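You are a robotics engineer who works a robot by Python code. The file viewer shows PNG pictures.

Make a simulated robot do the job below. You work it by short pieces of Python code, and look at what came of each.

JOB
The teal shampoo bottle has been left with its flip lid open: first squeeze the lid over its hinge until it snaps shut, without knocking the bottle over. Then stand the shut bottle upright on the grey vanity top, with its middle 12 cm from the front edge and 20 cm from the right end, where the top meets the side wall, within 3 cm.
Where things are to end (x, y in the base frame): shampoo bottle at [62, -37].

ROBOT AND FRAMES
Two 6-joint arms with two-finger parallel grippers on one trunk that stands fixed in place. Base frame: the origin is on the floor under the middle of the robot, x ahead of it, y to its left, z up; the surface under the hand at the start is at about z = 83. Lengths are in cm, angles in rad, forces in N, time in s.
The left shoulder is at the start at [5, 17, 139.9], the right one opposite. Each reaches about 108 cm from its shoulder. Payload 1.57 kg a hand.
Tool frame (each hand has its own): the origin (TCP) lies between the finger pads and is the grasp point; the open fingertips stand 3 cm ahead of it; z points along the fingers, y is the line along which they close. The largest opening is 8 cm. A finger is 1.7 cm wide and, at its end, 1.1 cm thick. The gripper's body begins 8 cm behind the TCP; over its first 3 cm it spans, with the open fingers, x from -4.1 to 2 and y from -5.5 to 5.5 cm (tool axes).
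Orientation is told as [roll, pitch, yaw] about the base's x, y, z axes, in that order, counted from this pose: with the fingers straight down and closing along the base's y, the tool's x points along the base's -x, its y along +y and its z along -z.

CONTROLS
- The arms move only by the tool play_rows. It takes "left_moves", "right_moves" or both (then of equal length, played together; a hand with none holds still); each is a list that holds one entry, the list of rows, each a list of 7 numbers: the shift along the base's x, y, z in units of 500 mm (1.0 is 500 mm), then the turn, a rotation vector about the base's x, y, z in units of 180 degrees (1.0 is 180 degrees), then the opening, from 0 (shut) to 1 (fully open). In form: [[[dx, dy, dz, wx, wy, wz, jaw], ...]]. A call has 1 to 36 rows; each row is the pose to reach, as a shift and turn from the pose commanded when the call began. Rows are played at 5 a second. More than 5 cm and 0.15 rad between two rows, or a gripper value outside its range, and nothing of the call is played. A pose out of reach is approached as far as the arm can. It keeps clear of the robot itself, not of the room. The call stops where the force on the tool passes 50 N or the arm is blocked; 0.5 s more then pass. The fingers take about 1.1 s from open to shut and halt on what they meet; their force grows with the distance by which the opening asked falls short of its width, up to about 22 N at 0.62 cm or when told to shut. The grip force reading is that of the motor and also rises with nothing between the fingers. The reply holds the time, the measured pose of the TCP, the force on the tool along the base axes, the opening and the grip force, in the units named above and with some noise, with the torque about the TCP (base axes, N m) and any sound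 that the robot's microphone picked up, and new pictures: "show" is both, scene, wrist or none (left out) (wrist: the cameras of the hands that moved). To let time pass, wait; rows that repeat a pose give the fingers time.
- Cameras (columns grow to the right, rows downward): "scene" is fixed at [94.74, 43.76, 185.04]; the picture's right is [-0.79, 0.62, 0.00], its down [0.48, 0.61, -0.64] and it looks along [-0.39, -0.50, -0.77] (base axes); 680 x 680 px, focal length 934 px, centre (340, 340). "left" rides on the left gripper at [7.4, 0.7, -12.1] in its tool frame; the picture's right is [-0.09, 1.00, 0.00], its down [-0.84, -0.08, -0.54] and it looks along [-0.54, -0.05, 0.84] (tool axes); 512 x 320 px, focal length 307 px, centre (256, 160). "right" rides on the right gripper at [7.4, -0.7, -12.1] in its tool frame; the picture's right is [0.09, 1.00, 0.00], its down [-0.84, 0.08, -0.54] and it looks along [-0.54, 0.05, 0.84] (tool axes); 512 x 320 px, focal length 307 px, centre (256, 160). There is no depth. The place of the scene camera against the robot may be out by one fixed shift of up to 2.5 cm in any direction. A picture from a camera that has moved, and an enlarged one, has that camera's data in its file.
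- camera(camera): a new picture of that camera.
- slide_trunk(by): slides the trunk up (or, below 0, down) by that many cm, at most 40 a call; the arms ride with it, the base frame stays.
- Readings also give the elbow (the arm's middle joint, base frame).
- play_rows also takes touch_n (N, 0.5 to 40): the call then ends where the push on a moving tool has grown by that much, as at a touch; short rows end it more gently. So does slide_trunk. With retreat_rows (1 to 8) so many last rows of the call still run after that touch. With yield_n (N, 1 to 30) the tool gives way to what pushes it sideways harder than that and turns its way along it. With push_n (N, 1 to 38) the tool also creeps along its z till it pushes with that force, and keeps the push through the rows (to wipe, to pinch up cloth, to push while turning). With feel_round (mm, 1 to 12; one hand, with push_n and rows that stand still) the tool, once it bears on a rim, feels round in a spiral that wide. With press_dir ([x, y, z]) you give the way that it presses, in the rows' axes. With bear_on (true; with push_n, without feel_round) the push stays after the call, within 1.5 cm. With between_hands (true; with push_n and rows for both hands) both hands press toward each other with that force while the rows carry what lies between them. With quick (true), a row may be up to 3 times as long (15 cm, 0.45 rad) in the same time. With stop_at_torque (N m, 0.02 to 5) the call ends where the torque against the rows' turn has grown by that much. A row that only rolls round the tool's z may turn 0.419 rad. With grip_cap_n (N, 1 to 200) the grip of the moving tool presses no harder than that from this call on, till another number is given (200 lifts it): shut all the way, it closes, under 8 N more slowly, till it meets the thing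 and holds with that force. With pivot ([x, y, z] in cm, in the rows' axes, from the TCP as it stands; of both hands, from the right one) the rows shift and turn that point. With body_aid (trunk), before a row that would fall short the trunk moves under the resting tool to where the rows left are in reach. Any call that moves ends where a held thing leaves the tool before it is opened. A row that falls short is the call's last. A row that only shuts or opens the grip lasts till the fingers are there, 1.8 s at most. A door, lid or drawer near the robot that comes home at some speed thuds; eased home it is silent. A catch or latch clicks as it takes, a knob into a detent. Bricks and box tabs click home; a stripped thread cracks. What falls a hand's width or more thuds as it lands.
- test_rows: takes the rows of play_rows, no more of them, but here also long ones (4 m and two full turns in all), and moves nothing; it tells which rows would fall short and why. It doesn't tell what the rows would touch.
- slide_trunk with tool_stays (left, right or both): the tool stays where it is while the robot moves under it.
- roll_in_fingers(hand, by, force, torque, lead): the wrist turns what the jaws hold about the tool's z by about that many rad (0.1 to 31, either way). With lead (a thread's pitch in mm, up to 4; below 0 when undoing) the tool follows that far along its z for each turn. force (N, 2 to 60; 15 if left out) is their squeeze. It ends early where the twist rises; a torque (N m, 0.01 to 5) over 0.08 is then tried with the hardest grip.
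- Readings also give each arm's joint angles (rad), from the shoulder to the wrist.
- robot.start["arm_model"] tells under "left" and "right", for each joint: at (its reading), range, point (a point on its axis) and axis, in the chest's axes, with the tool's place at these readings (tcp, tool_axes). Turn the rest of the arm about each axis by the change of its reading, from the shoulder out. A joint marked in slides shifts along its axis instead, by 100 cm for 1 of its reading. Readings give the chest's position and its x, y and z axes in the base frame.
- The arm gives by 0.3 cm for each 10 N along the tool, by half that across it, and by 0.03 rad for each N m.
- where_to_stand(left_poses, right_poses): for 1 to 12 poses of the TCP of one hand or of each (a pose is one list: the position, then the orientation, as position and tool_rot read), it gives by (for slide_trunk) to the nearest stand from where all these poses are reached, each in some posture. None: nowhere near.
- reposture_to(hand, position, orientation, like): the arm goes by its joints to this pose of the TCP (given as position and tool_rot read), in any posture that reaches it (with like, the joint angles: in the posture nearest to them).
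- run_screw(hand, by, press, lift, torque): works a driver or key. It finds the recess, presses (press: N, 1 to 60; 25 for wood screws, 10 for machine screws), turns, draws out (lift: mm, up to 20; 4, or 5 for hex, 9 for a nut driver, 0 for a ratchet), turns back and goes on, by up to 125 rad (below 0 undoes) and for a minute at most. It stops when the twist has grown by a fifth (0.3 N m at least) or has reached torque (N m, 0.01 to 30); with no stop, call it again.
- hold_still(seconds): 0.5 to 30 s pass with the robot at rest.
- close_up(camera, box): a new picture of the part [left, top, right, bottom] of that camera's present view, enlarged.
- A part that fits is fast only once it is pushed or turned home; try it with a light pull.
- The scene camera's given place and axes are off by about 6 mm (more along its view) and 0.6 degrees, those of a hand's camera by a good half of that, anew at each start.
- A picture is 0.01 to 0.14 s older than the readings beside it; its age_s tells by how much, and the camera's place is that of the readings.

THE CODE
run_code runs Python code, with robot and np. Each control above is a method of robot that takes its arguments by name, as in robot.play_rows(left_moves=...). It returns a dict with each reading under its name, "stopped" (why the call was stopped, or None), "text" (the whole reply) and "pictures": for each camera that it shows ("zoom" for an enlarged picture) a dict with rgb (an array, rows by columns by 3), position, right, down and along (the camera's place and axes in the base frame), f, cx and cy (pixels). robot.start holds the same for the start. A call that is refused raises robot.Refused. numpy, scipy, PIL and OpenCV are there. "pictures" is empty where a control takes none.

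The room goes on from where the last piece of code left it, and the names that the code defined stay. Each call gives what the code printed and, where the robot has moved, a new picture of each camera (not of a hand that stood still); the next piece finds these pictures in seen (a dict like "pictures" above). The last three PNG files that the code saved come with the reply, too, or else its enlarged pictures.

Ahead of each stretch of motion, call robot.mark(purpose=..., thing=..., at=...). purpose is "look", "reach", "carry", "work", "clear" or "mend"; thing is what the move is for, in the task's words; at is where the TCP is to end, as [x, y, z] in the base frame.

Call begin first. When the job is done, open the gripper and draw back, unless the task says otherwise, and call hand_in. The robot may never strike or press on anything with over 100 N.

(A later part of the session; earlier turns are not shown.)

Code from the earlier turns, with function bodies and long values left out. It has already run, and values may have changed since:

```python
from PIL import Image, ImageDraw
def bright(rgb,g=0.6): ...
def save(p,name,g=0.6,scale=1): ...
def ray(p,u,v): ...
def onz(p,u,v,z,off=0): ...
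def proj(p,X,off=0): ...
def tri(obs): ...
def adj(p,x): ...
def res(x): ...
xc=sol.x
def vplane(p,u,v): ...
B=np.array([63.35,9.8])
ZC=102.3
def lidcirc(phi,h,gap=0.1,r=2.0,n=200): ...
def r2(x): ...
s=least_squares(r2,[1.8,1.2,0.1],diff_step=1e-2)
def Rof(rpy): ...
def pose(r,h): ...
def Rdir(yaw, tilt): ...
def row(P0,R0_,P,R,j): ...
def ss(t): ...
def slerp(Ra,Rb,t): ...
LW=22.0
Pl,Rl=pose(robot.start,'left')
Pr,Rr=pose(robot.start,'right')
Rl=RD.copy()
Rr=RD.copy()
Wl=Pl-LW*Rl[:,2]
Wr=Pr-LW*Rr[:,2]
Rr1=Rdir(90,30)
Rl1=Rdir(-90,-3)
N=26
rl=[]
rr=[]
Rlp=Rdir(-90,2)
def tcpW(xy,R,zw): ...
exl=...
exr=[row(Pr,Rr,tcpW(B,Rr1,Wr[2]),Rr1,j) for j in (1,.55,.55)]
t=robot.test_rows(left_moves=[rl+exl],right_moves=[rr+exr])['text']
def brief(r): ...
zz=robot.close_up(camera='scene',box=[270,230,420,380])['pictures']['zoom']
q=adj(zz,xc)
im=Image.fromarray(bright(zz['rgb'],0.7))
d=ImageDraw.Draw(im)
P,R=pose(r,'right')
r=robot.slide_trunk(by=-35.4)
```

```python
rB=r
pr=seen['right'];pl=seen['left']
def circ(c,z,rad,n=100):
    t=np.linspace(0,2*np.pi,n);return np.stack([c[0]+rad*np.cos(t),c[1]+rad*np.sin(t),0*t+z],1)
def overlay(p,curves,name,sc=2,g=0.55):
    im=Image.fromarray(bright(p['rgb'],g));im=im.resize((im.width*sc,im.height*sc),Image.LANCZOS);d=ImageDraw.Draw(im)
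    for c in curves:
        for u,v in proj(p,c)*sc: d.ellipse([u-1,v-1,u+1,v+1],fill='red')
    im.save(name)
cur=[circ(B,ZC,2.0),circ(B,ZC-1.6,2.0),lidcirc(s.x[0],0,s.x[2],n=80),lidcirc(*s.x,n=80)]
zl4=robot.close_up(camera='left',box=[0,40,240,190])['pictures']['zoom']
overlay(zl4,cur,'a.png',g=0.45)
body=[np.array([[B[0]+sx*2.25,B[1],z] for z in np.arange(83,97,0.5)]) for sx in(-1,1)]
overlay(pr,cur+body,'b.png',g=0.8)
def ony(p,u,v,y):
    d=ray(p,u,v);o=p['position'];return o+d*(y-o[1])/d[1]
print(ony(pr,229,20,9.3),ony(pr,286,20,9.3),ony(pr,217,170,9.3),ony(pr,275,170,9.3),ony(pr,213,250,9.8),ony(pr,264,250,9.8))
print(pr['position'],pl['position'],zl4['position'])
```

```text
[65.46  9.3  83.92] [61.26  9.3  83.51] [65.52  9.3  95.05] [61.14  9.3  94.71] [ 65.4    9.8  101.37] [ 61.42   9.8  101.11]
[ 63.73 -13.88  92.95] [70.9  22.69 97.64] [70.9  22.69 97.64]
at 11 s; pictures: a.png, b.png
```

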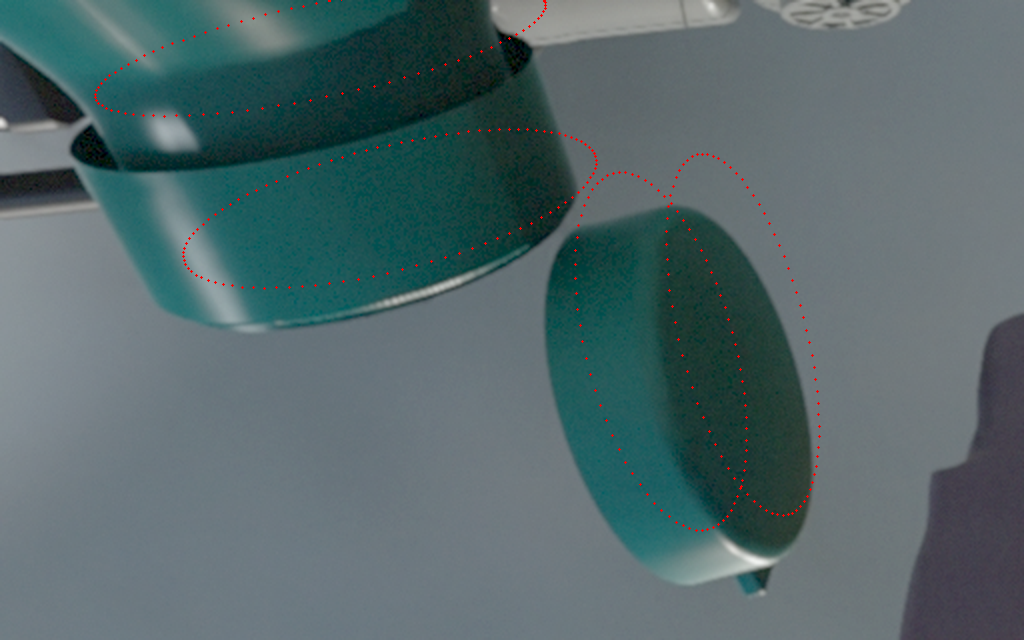

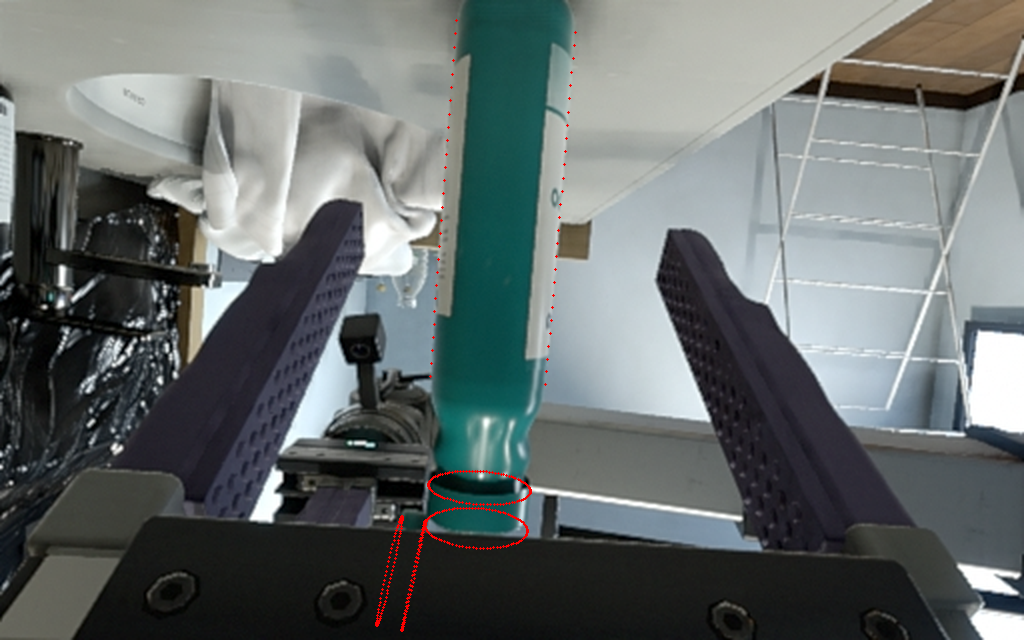

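```python
rows=[]
n=9
for i in range(1,n+1):
    t=ss(i/n);rows.append([0.25*t/50,9.7*t/50,0,0,0,0,float(1-0.2*ss((i/n-0.55)/0.45))])
rows.append(rows[-1][:6]+[0.0])
robot.mark(purpose='reach',thing='shampoo bottle',at=[63.4,10.0,93.3])
r=robot.play_rows(right_moves=[rows],grip_cap_n=10);print(r['text'])
```

```text
time: 14.4
left_position: [70.3, 11.11, 105.64]
left_tool_rot: [-3.14, -1.515, 1.569]
left_contact_force: [-0.1, -0.9, -0.1]
left_ft_torque: [-0.01, 0.02, 0.02]
left_grip_width: 0.0
left_gripper_force: 16.8
left_joint angles: [0.241, 0.0, 0.136, 0.136, 1.627, -1.81, -1.557]
left_elbow: [60.81, 30.56, 104.66]
right_position: [63.43, 10.08, 93.48]
right_tool_rot: [0.002, -1.049, 1.57]
right_contact_force: [-0.6, 0.6, 2.7]
right_ft_torque: [0.08, 0.01, 0.01]
right_grip_width: 4.36
right_gripper_force: 6.8
right_joint angles: [-0.134, 0.0, 0.08, 0.11, 1.045, -1.456, -1.503]
right_elbow: [53.68, -10.37, 104.55]
right joints allow a turn about the tool's z of: [4.363, -1.396]
trunk travel left (down, up): [-55.0, 42.0]
chest position: [0.16, 0.07, 104.44]
chest axes: [[1.0, 0.0, -0.0004], [0.0, 1.0, -0.0003], [0.0004, 0.0003, 1.0]]
at 14 s; pictures: scene, right
```

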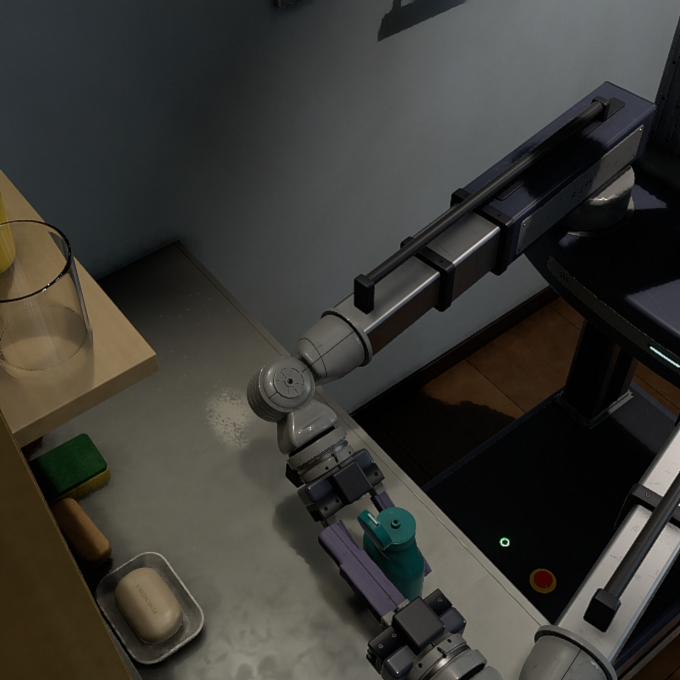

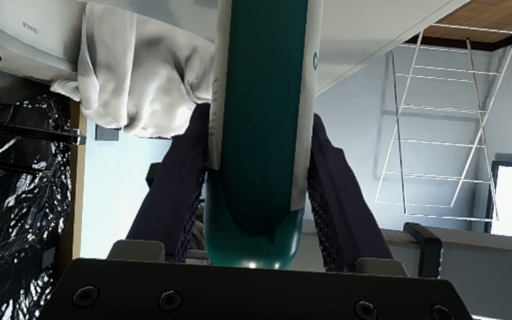

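```python
rC=r
ZW=104.5
Plc=tcpW([70.3,11.1],Rl1,ZW);Rlc=Rl1.copy()
rows=[];n=18
for i in range(1,n+1):
    t=i/n;e=0.6*t+0.4*ss(t)
    x=70.3+(63.6-70.3)*e;y=11.1-0.6*ss(t/0.35)
    tilt=-3+1.5*ss((t-0.55)/0.45)
    R=Rdir(-90,tilt);P=tcpW([x,y],R,ZW);rows.append(row(Plc,Rlc,P,R,0))
t=robot.test_rows(left_moves=[rows])['text'];print(t,P)
if t.startswith('every row'):
    robot.mark(purpose='work',thing='flip lid of the shampoo bottle',at=[float(v) for v in P])
    r=robot.play_rows(left_moves=[rows],touch_n=10);print(r['text'])
    Plc,Rlc=P,R
    save(robot.close_up(camera='left',box=[136,20,376,170])['pictures']['zoom'],'a.png',0.45,2)
    save(robot.close_up(camera='scene',box=[330,470,480,620])['pictures']['zoom'],'b.png',0.6)
```

```text
every row is in reach [ 63.6   10.5  105.08]
time: 18.4
left_position: [63.58, 10.46, 105.07]
left_tool_rot: [3.079, -1.543, 1.636]
left_contact_force: [-0.5, 0.5, 0.5]
left_ft_torque: [0.01, -0.02, 0.0]
left_grip_width: 0.0
left_gripper_force: 17.2
left_joint angles: [0.258, 0.0, 0.103, 0.103, 1.6, -1.826, -1.566]
left_elbow: [53.84, 29.87, 104.37]
right_position: [63.42, 10.06, 93.48]
right_tool_rot: [0.002, -1.049, 1.571]
right_contact_force: [0.1, 0.5, 1.0]
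right_ft_torque: [-0.01, -0.04, 0.03]
right_grip_width: 4.36
right_gripper_force: 8.8
right_joint angles: [-0.134, 0.0, 0.08, 0.11, 1.045, -1.456, -1.504]
right_elbow: [53.68, -10.44, 104.68]
left joints allow a turn about the tool's z of: [1.396, -4.538]
trunk travel left (down, up): [-55.0, 42.0]
chest position: [0.16, 0.08, 104.43]
chest axes: [[1.0, 0.0, -0.0005], [0.0, 1.0, -0.0004], [0.0005, 0.0004, 1.0]]
at 18 s; pictures: scene, left, a.png, b.png
```

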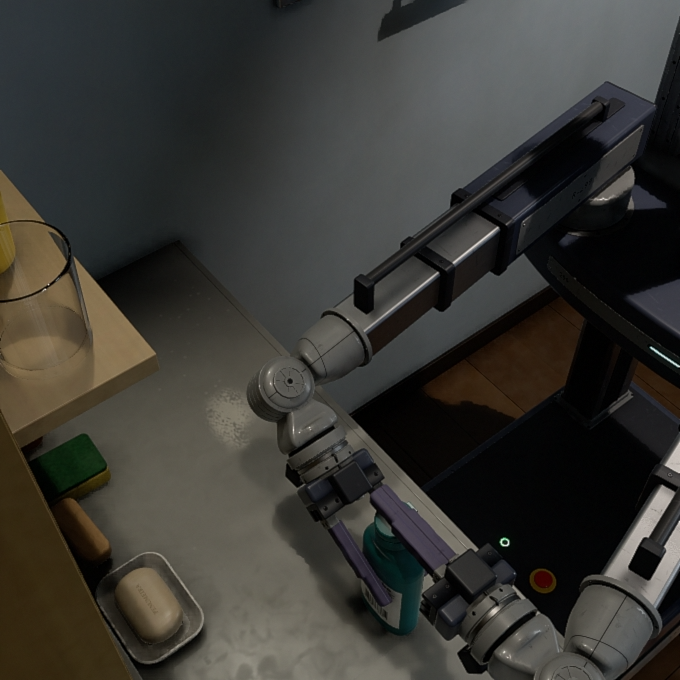

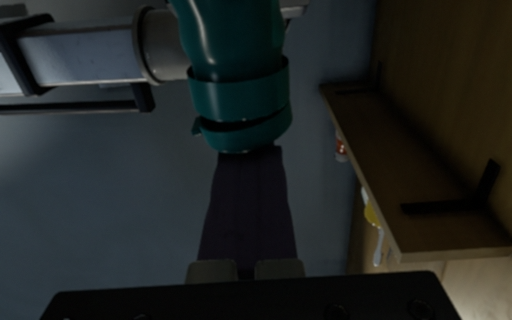

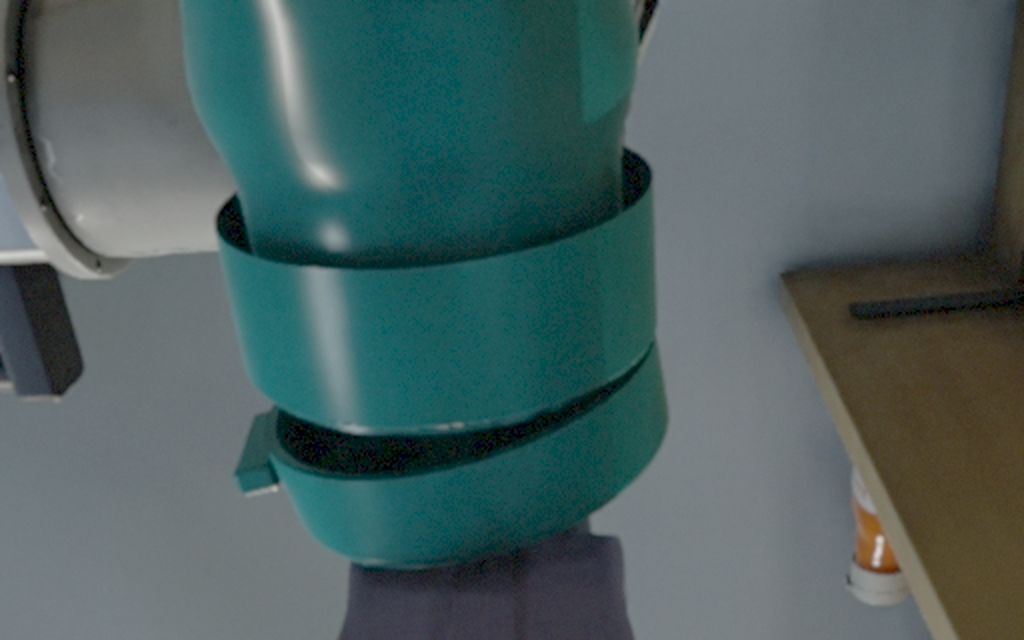

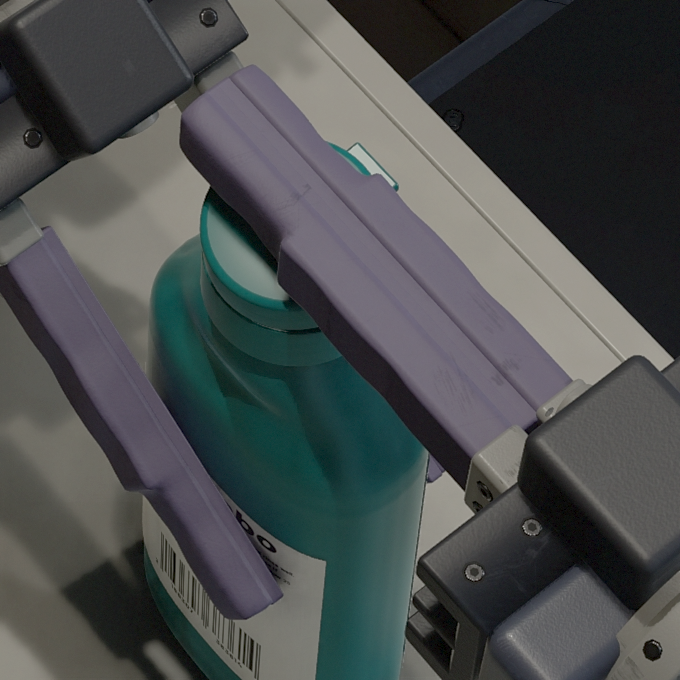

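```python
rD=r
rows=[];n=10
for i in range(1,n+1):
    z=Plc[2]+(103.95-Plc[2])*i/n
    R=Rdir(-90,np.degrees(np.arcsin((ZW-z)/LW)));P=tcpW([63.6,10.5],R,ZW);rows.append(row(Plc,Rlc,P,R,0))
robot.mark(purpose='work',thing='flip lid of the shampoo bottle',at=[float(v) for v in P])
r=robot.play_rows(left_moves=[rows],touch_n=24);print(r['text'])
Pend,Rend=P,R
save(robot.close_up(camera='left',box=[136,20,376,170])['pictures']['zoom'],'a.png',0.45,2)
save(robot.close_up(camera='scene',box=[330,470,480,620])['pictures']['zoom'],'b.png',0.6)
```

```text
time: 20.9
left_position: [63.6, 10.4, 104.32]
left_tool_rot: [0.918, -1.564, -2.486]
left_contact_force: [0.2, -1.0, 18.9]
left_ft_torque: [0.2, 0.02, 0.0]
left_grip_width: 0.0
left_gripper_force: 17.3
left_joint angles: [0.258, 0.0, 0.103, 0.103, 1.566, -1.827, -1.58]
left_elbow: [53.75, 29.75, 104.6]
right_position: [63.39, 10.07, 93.52]
right_tool_rot: [0.0, -1.049, 1.571]
right_contact_force: [2.7, 1.2, 0.5]
right_ft_torque: [-0.07, -0.03, -0.05]
right_grip_width: 4.36
right_gripper_force: 8.8
right_joint angles: [-0.134, 0.0, 0.08, 0.11, 1.044, -1.454, -1.503]
right_elbow: [53.93, -10.28, 104.62]
left joints allow a turn about the tool's z of: [1.396, -4.538]
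trunk travel left (down, up): [-55.1, 41.9]
chest position: [-0.08, -0.05, 104.54]
chest axes: [[1.0, 0.0, 0.0004], [0.0, 1.0, -0.0002], [-0.0004, 0.0002, 1.0]]
heard: click
stopped in row 10 (left hand): the force on the tool changed by as much as was asked; the commanded pose now lies on the row's line, as far along as the tool got
at 21 s; pictures: scene, left, a.png, b.png
```

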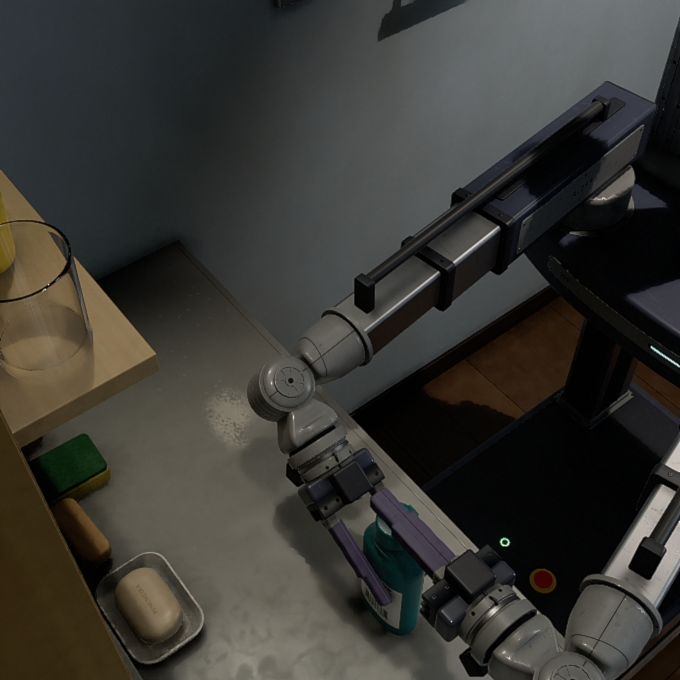

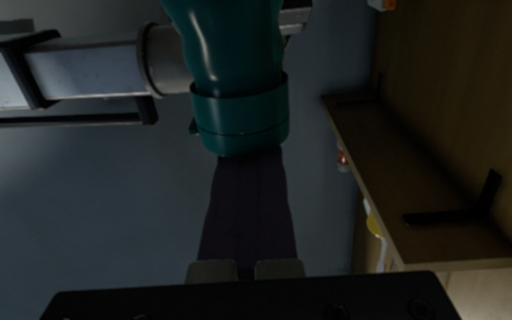

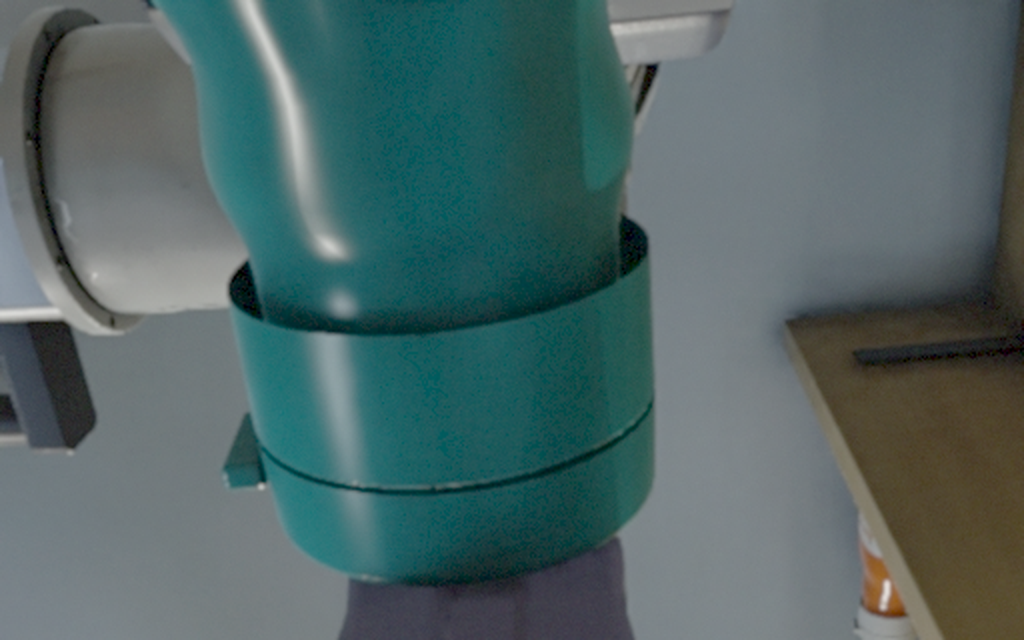

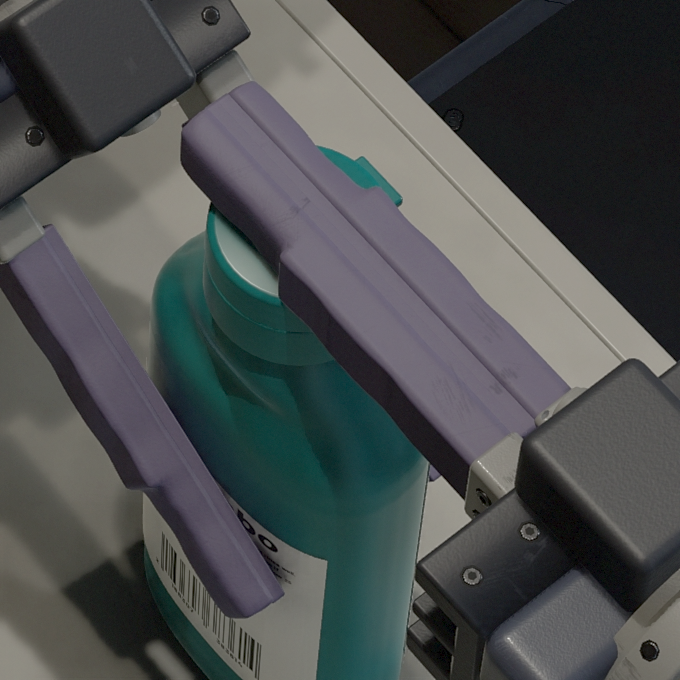

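```python
rE=r
R0l=Rdir(-90,1.0);P0l=tcpW([63.6,10.5],R0l,ZW);W0=P0l-LW*R0l[:,2];W1=np.array([58,41,ZW])
rows=[];n=11
for i in range(1,n+1):
    t=i/n;e=ss((t-0.18)/0.82)
    R=Rdir(-90+25*e,1.0-8*ss(t/0.55));W=W0+(W1-W0)*e;P=W+LW*R[:,2]
    rows.append(row(P0l,R0l,P,R,float(ss((t-0.35)/0.6))))
t=robot.test_rows(left_moves=[rows])['text'];print(t,P)
if t.startswith('every row'):
    robot.mark(purpose='clear',thing='flip lid of the shampoo bottle',at=[float(v) for v in P])
    r=robot.play_rows(left_moves=[rows]);print(r['text'])
    save(robot.close_up(camera='scene',box=[330,490,480,640])['pictures']['zoom'],'b.png',0.6)
```

```text
every row is in reach [ 67.23  21.21 107.18]
time: 23.6
left_position: [67.32, 21.22, 107.24]
left_tool_rot: [3.116, -1.443, 2.033]
left_contact_force: [0.1, 0.3, 0.3]
left_ft_torque: [-0.03, -0.02, -0.01]
left_grip_width: 7.99
left_gripper_force: 0.1
left_joint angles: [0.426, 0.0, 0.091, 0.091, 1.696, -1.56, -1.576]
left_elbow: [48.79, 36.91, 104.37]
right_position: [63.41, 10.07, 93.52]
right_tool_rot: [0.003, -1.051, 1.568]
right_contact_force: [0.7, -0.3, 2.4]
right_ft_torque: [0.03, -0.06, -0.02]
right_grip_width: 4.36
right_gripper_force: 8.8
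right_joint angles: [-0.134, 0.0, 0.08, 0.11, 1.047, -1.456, -1.503]
right_elbow: [53.36, -10.49, 104.56]
left joints allow a turn about the tool's z of: [0.0, 0.0]
trunk travel left (down, up): [-55.1, 41.9]
chest position: [0.08, 0.05, 104.35]
chest axes: [[1.0, 0.0, -0.0003], [0.0, 1.0, -0.0003], [0.0003, 0.0003, 1.0]]
at 24 s; pictures: scene, left, b.png
```

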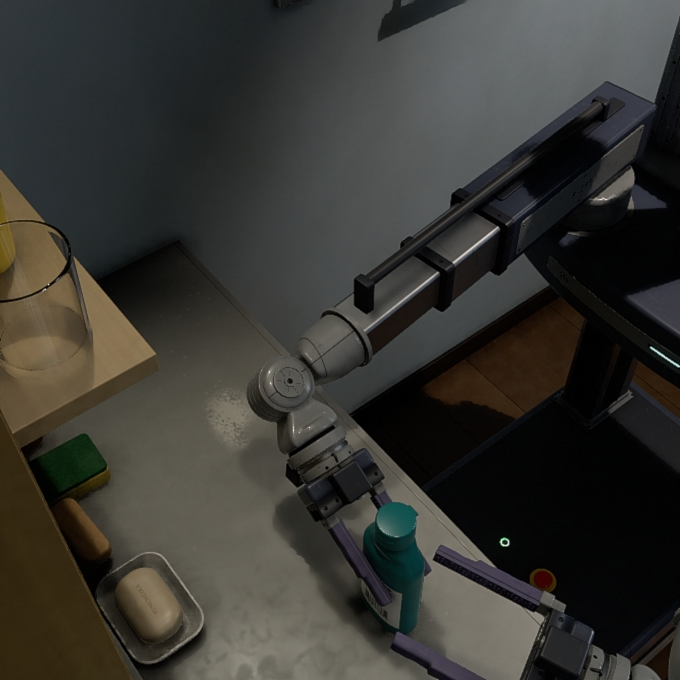

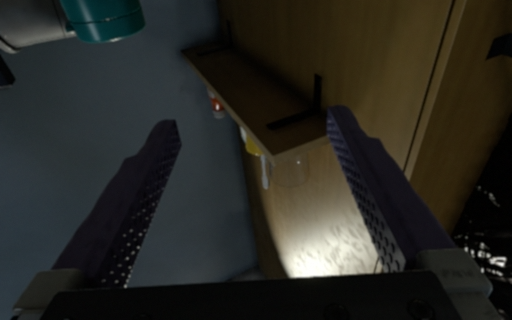

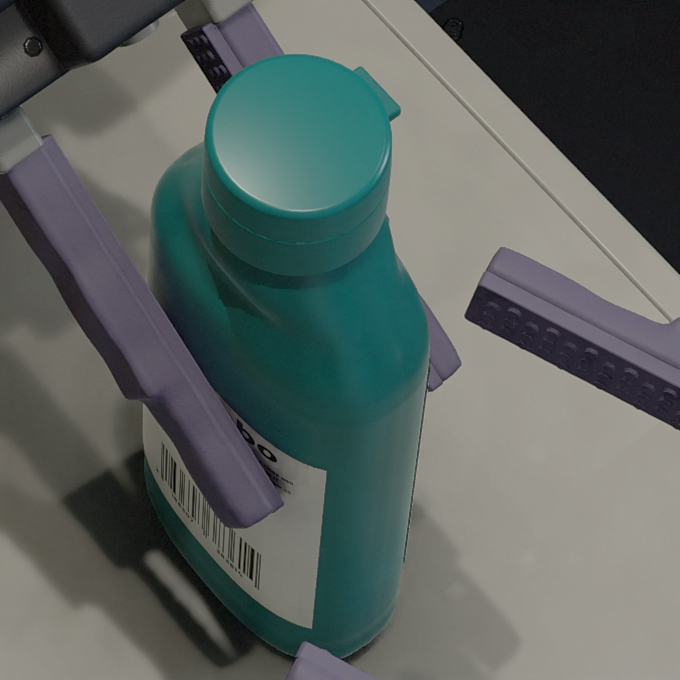

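```python
P0=np.array([63.4,10.06,0]);P1=np.array([62.05,-36.85,0])
rows=[];n=24
for i in range(1,n+1):
    e=ss(i/n);rows.append(row(P0,Rr1,P0+(P1-P0)*e,Rdir(90-70*e,30),0))
t=robot.test_rows(right_moves=[rows])['text'];print(t)
if t.startswith('every row'):
    robot.mark(purpose='carry',thing='shampoo bottle',at=[62.05,-36.85,96.5])
    r=robot.play_rows(right_moves=[[[0,0,0,0,0,0,0]]],grip_cap_n=20);print(r['time'],r['right_gripper_force'],r['right_grip_width'])
    r=robot.slide_trunk(by=3);print(r['time'],r['stopped'],r['right_position'],r['right_contact_force'],r['right_gripper_force'],r['right_grip_width'])
    save(robot.close_up(camera='scene',box=[330,480,490,640])['pictures']['zoom'],'b.png',0.6)
```

```text
every row is in reach
24.2 21.3 4.35
25.2 None [63.44, 10.03, 96.56] [-0.1, -1.0, -3.0] 21.7 4.28
at 25 s; pictures: scene, right, left, b.png
```

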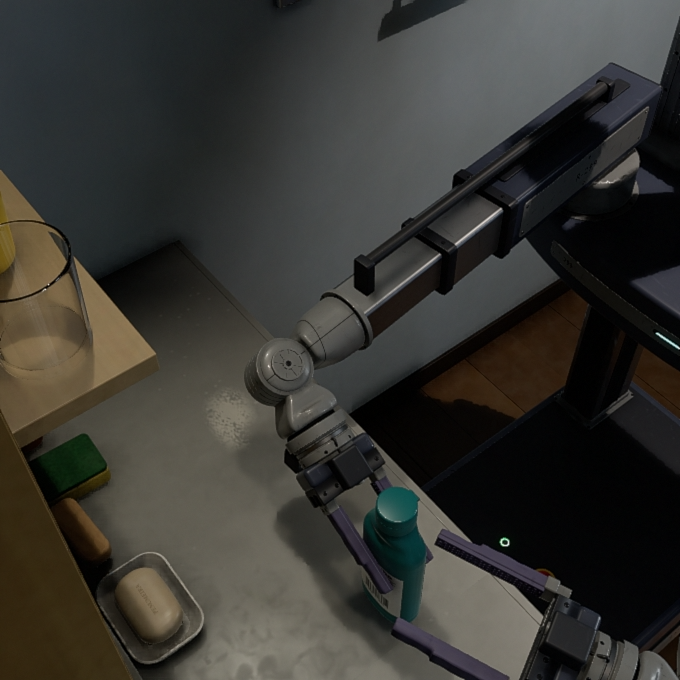

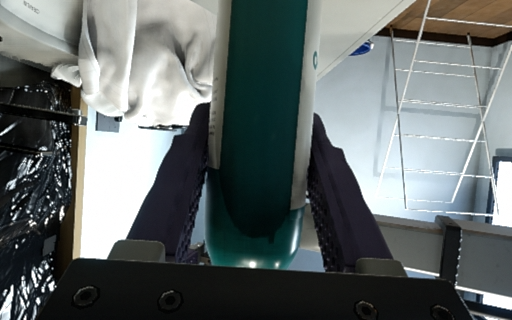

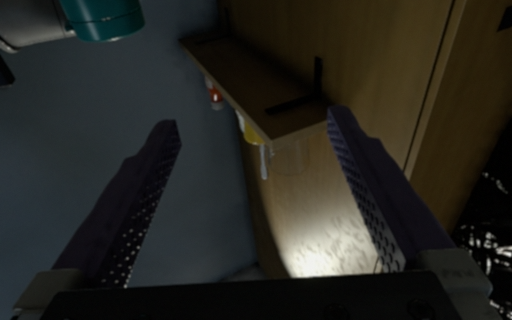

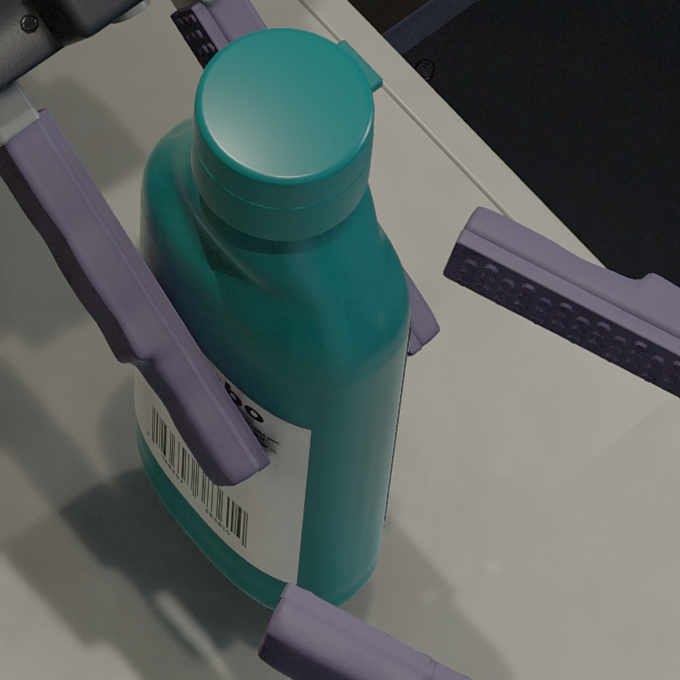

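```python
robot.mark(purpose='carry',thing='shampoo bottle',at=[62.05,-36.85,96.5])
r=robot.play_rows(right_moves=[rows]);print(r['text'])
save(robot.close_up(camera='scene',box=[90,160,290,360])['pictures']['zoom'],'b.png',0.5)
```

```text
time: 31.0
left_position: [67.43, 21.14, 110.25]
left_tool_rot: [3.115, -1.443, 2.032]
left_contact_force: [0.0, -0.5, 0.6]
left_ft_torque: [0.03, -0.02, 0.01]
left_grip_width: 7.99
left_gripper_force: 0.1
left_joint angles: [0.426, 0.0, 0.091, 0.091, 1.698, -1.56, -1.576]
left_elbow: [48.87, 36.6, 107.66]
right_position: [62.22, -36.92, 96.34]
right_tool_rot: [0.004, -1.05, 0.349]
right_contact_force: [-0.3, -0.1, -3.5]
right_ft_torque: [0.05, 0.03, 0.0]
right_grip_width: 4.28
right_gripper_force: 21.9
right_joint angles: [0.593, 0.0, 0.024, 0.049, 0.955, -1.04, -1.223]
right_elbow: [36.04, -37.68, 107.28]
right joints allow a turn about the tool's z of: [4.189, -1.745]
trunk travel left (down, up): [-58.1, 38.9]
chest position: [-0.02, -0.12, 107.41]
chest axes: [[1.0, 0.0, -0.0005], [0.0, 1.0, 0.0002], [0.0005, -0.0002, 1.0]]
at 31 s; pictures: scene, right, b.png
```

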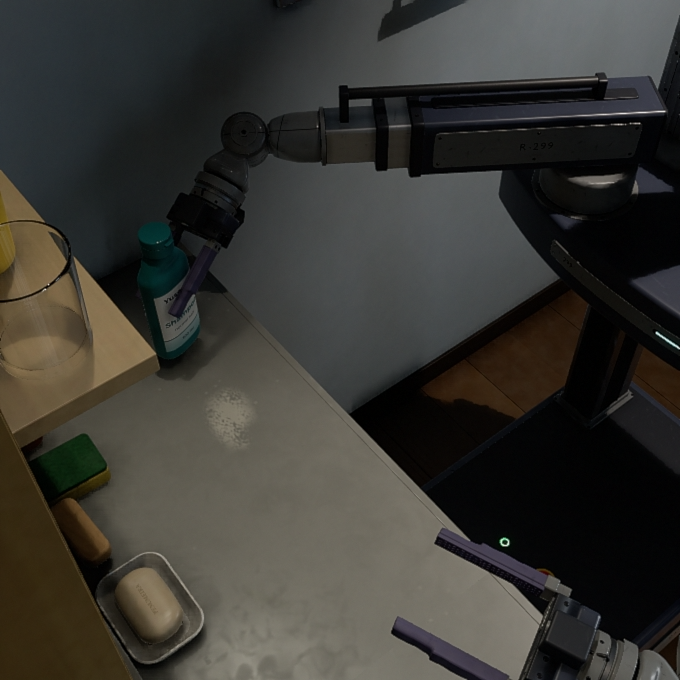

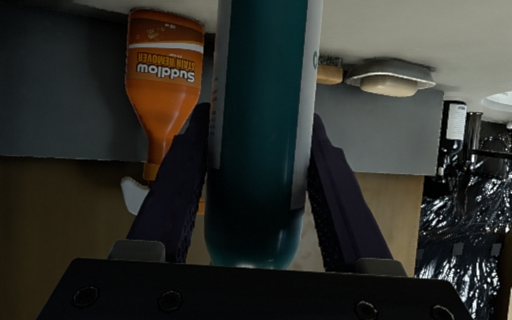

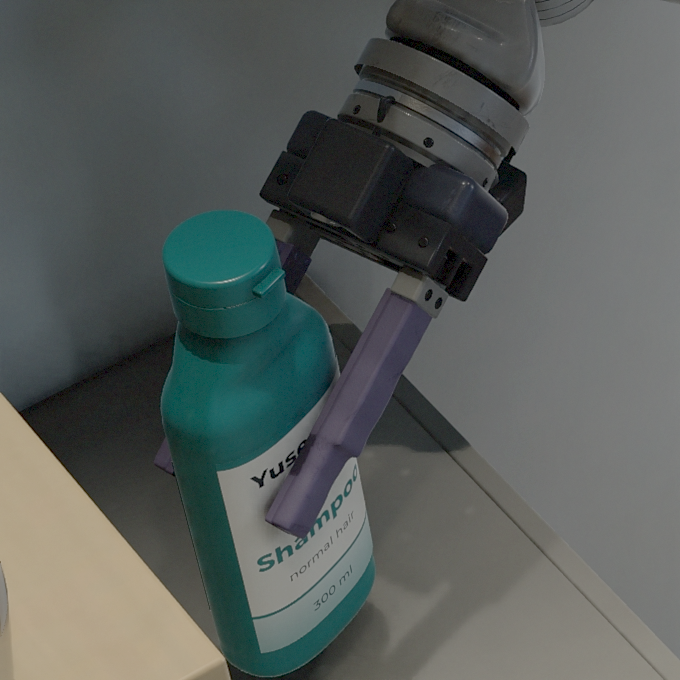

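```python
robot.mark(purpose='carry',thing='shampoo bottle',at=[62.1,-36.9,93.4])
r=robot.slide_trunk(by=-3.05,touch_n=4);print(r['text'])
save(robot.close_up(camera='scene',box=[90,190,290,390])['pictures']['zoom'],'b.png',0.5)
```

```text
time: 33.4
left_position: [67.28, 21.3, 107.32]
left_tool_rot: [3.114, -1.446, 2.035]
left_contact_force: [0.7, 0.0, -0.1]
left_ft_torque: [0.02, 0.02, -0.03]
left_grip_width: 7.99
left_gripper_force: 0.0
left_joint angles: [0.426, 0.0, 0.091, 0.091, 1.696, -1.562, -1.576]
left_elbow: [48.62, 36.94, 104.67]
right_position: [62.15, -36.95, 93.59]
right_tool_rot: [0.005, -1.05, 0.346]
right_contact_force: [0.6, -0.2, 1.1]
right_ft_torque: [0.04, -0.01, 0.01]
right_grip_width: 4.28
right_gripper_force: 21.4
right_joint angles: [0.593, 0.0, 0.024, 0.049, 0.955, -1.04, -1.223]
right_elbow: [35.86, -37.7, 104.67]
trunk travel left (down, up): [-55.0, 42.0]
chest position: [0.07, -0.06, 104.52]
chest axes: [[1.0, 0.0, -0.0002], [0.0, 1.0, 0.0001], [0.0002, -0.0001, 1.0]]
at 33 s; pictures: scene, right, left, b.png
```

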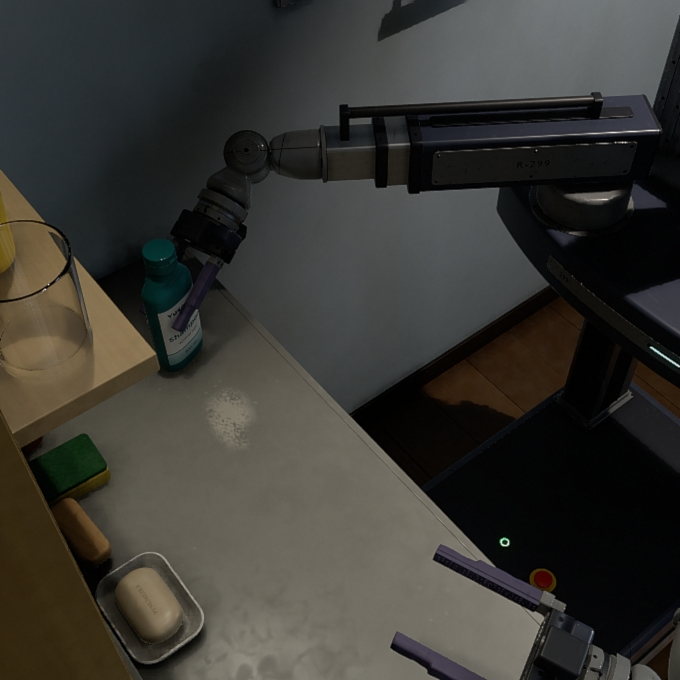

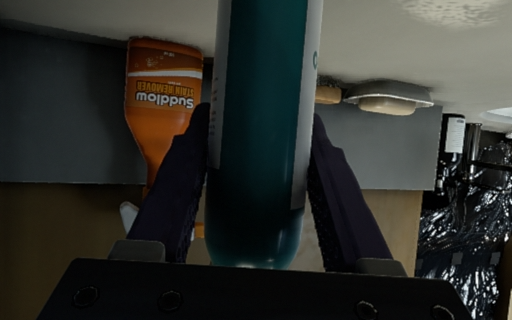

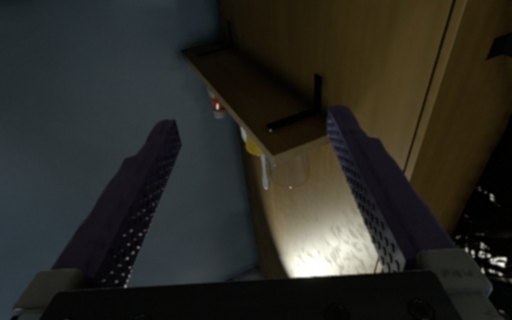

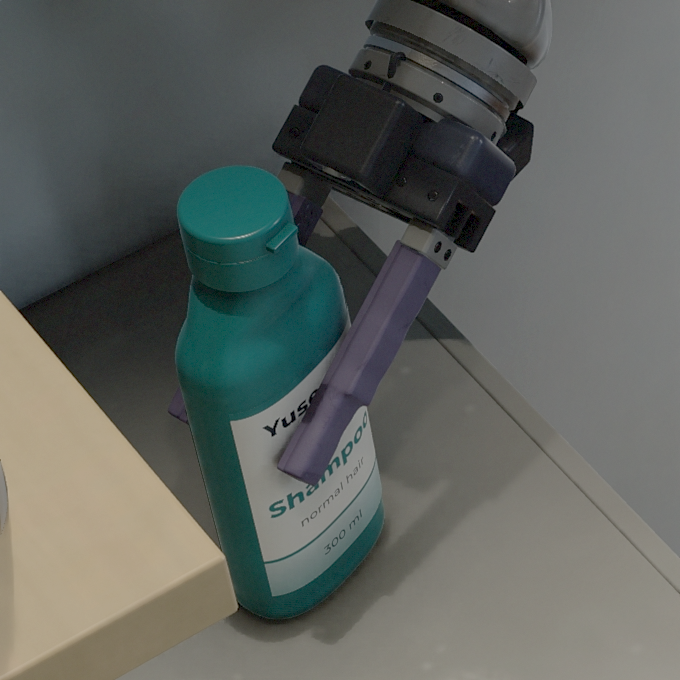

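```python
robot.mark(purpose='clear',thing='shampoo bottle',at=[62.1,-36.9,115.5])
r=robot.play_rows(right_moves=[[[0,0,0,0,0,0,1]]]);print(r['right_grip_width'],r['right_contact_force'],r['stopped'])
if r['right_grip_width']>7.5:
    r=robot.slide_trunk(by=22);print(r['text'])
ze=robot.close_up(camera='scene',box=[90,220,250,380])['pictures']['zoom'];q=adj(ze,xc)
overlay(q,[circ([62,-37],103.4,2.0,40),circ([62,-37],83,3.0,40)],'b.png',sc=1,g=0.5)
save(robot.close_up(camera='scene',box=[125,225,195,295])['pictures']['zoom'],'a.png',0.5)
```

```text
8.01 [0.3, -0.2, 1.1] None
time: 37.6
left_position: [67.22, 21.34, 129.15]
left_tool_rot: [3.114, -1.444, 2.033]
left_contact_force: [-0.1, 0.5, 0.0]
left_ft_torque: [-0.01, 0.02, -0.02]
left_grip_width: 7.99
left_gripper_force: 0.1
left_joint angles: [0.426, 0.0, 0.091, 0.091, 1.698, -1.562, -1.576]
left_elbow: [48.92, 36.99, 126.37]
right_position: [62.23, -36.93, 115.36]
right_tool_rot: [0.007, -1.045, 0.347]
right_contact_force: [0.5, 0.0, 0.4]
right_ft_torque: [-0.05, -0.03, 0.01]
right_grip_width: 8.01
right_gripper_force: 0.0
right_joint angles: [0.593, 0.0, 0.024, 0.049, 0.951, -1.042, -1.222]
right_elbow: [36.07, -37.78, 126.26]
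trunk travel left (down, up): [-77.0, 20.0]
chest position: [0.07, -0.12, 126.39]
chest axes: [[1.0, 0.0, -0.0003], [0.0, 1.0, 0.0001], [0.0003, -0.0001, 1.0]]
at 38 s; pictures: scene, right, left, b.png, a.png
```

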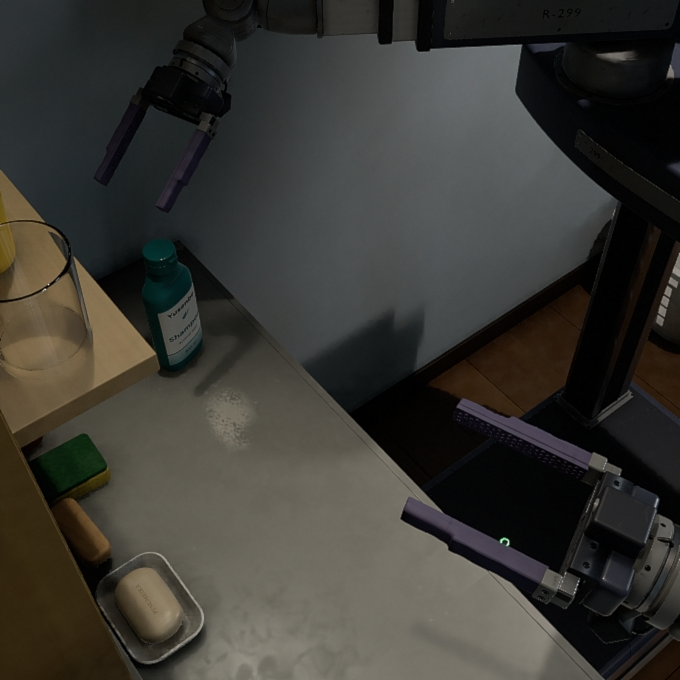

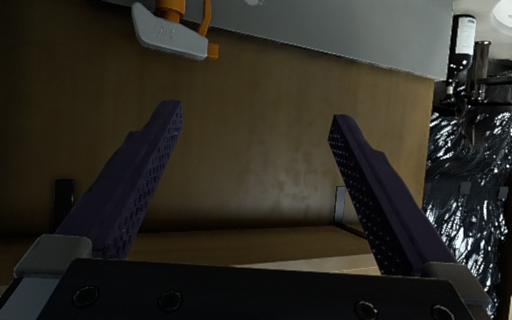

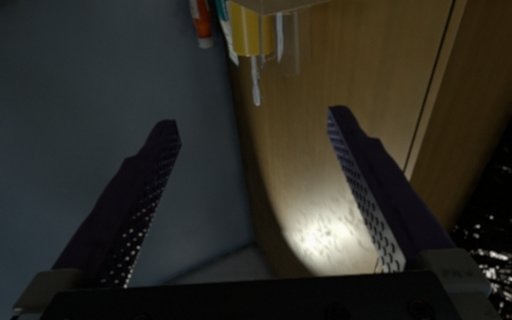

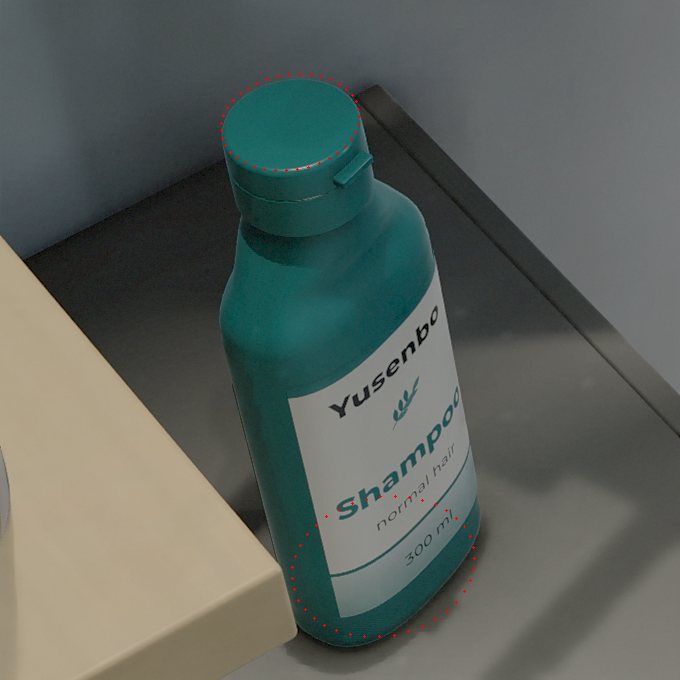

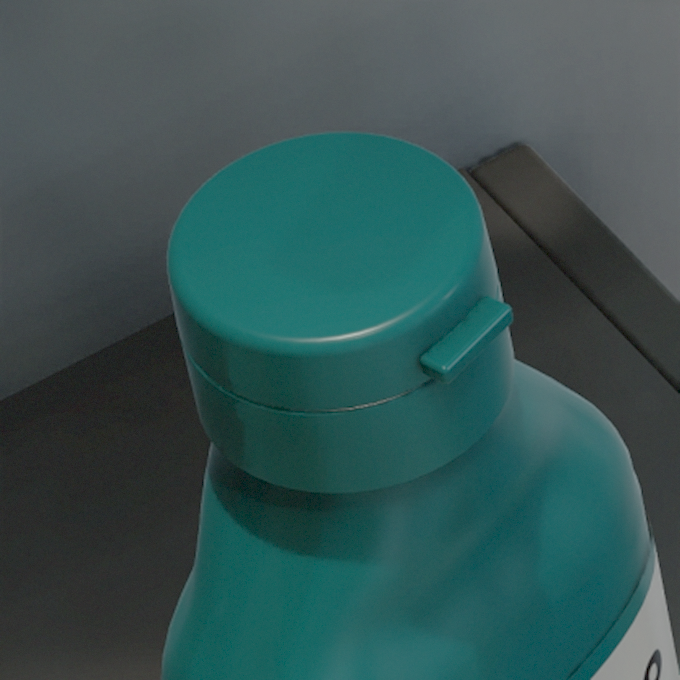

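Request:
hand_in()

```text
Handed in.
```

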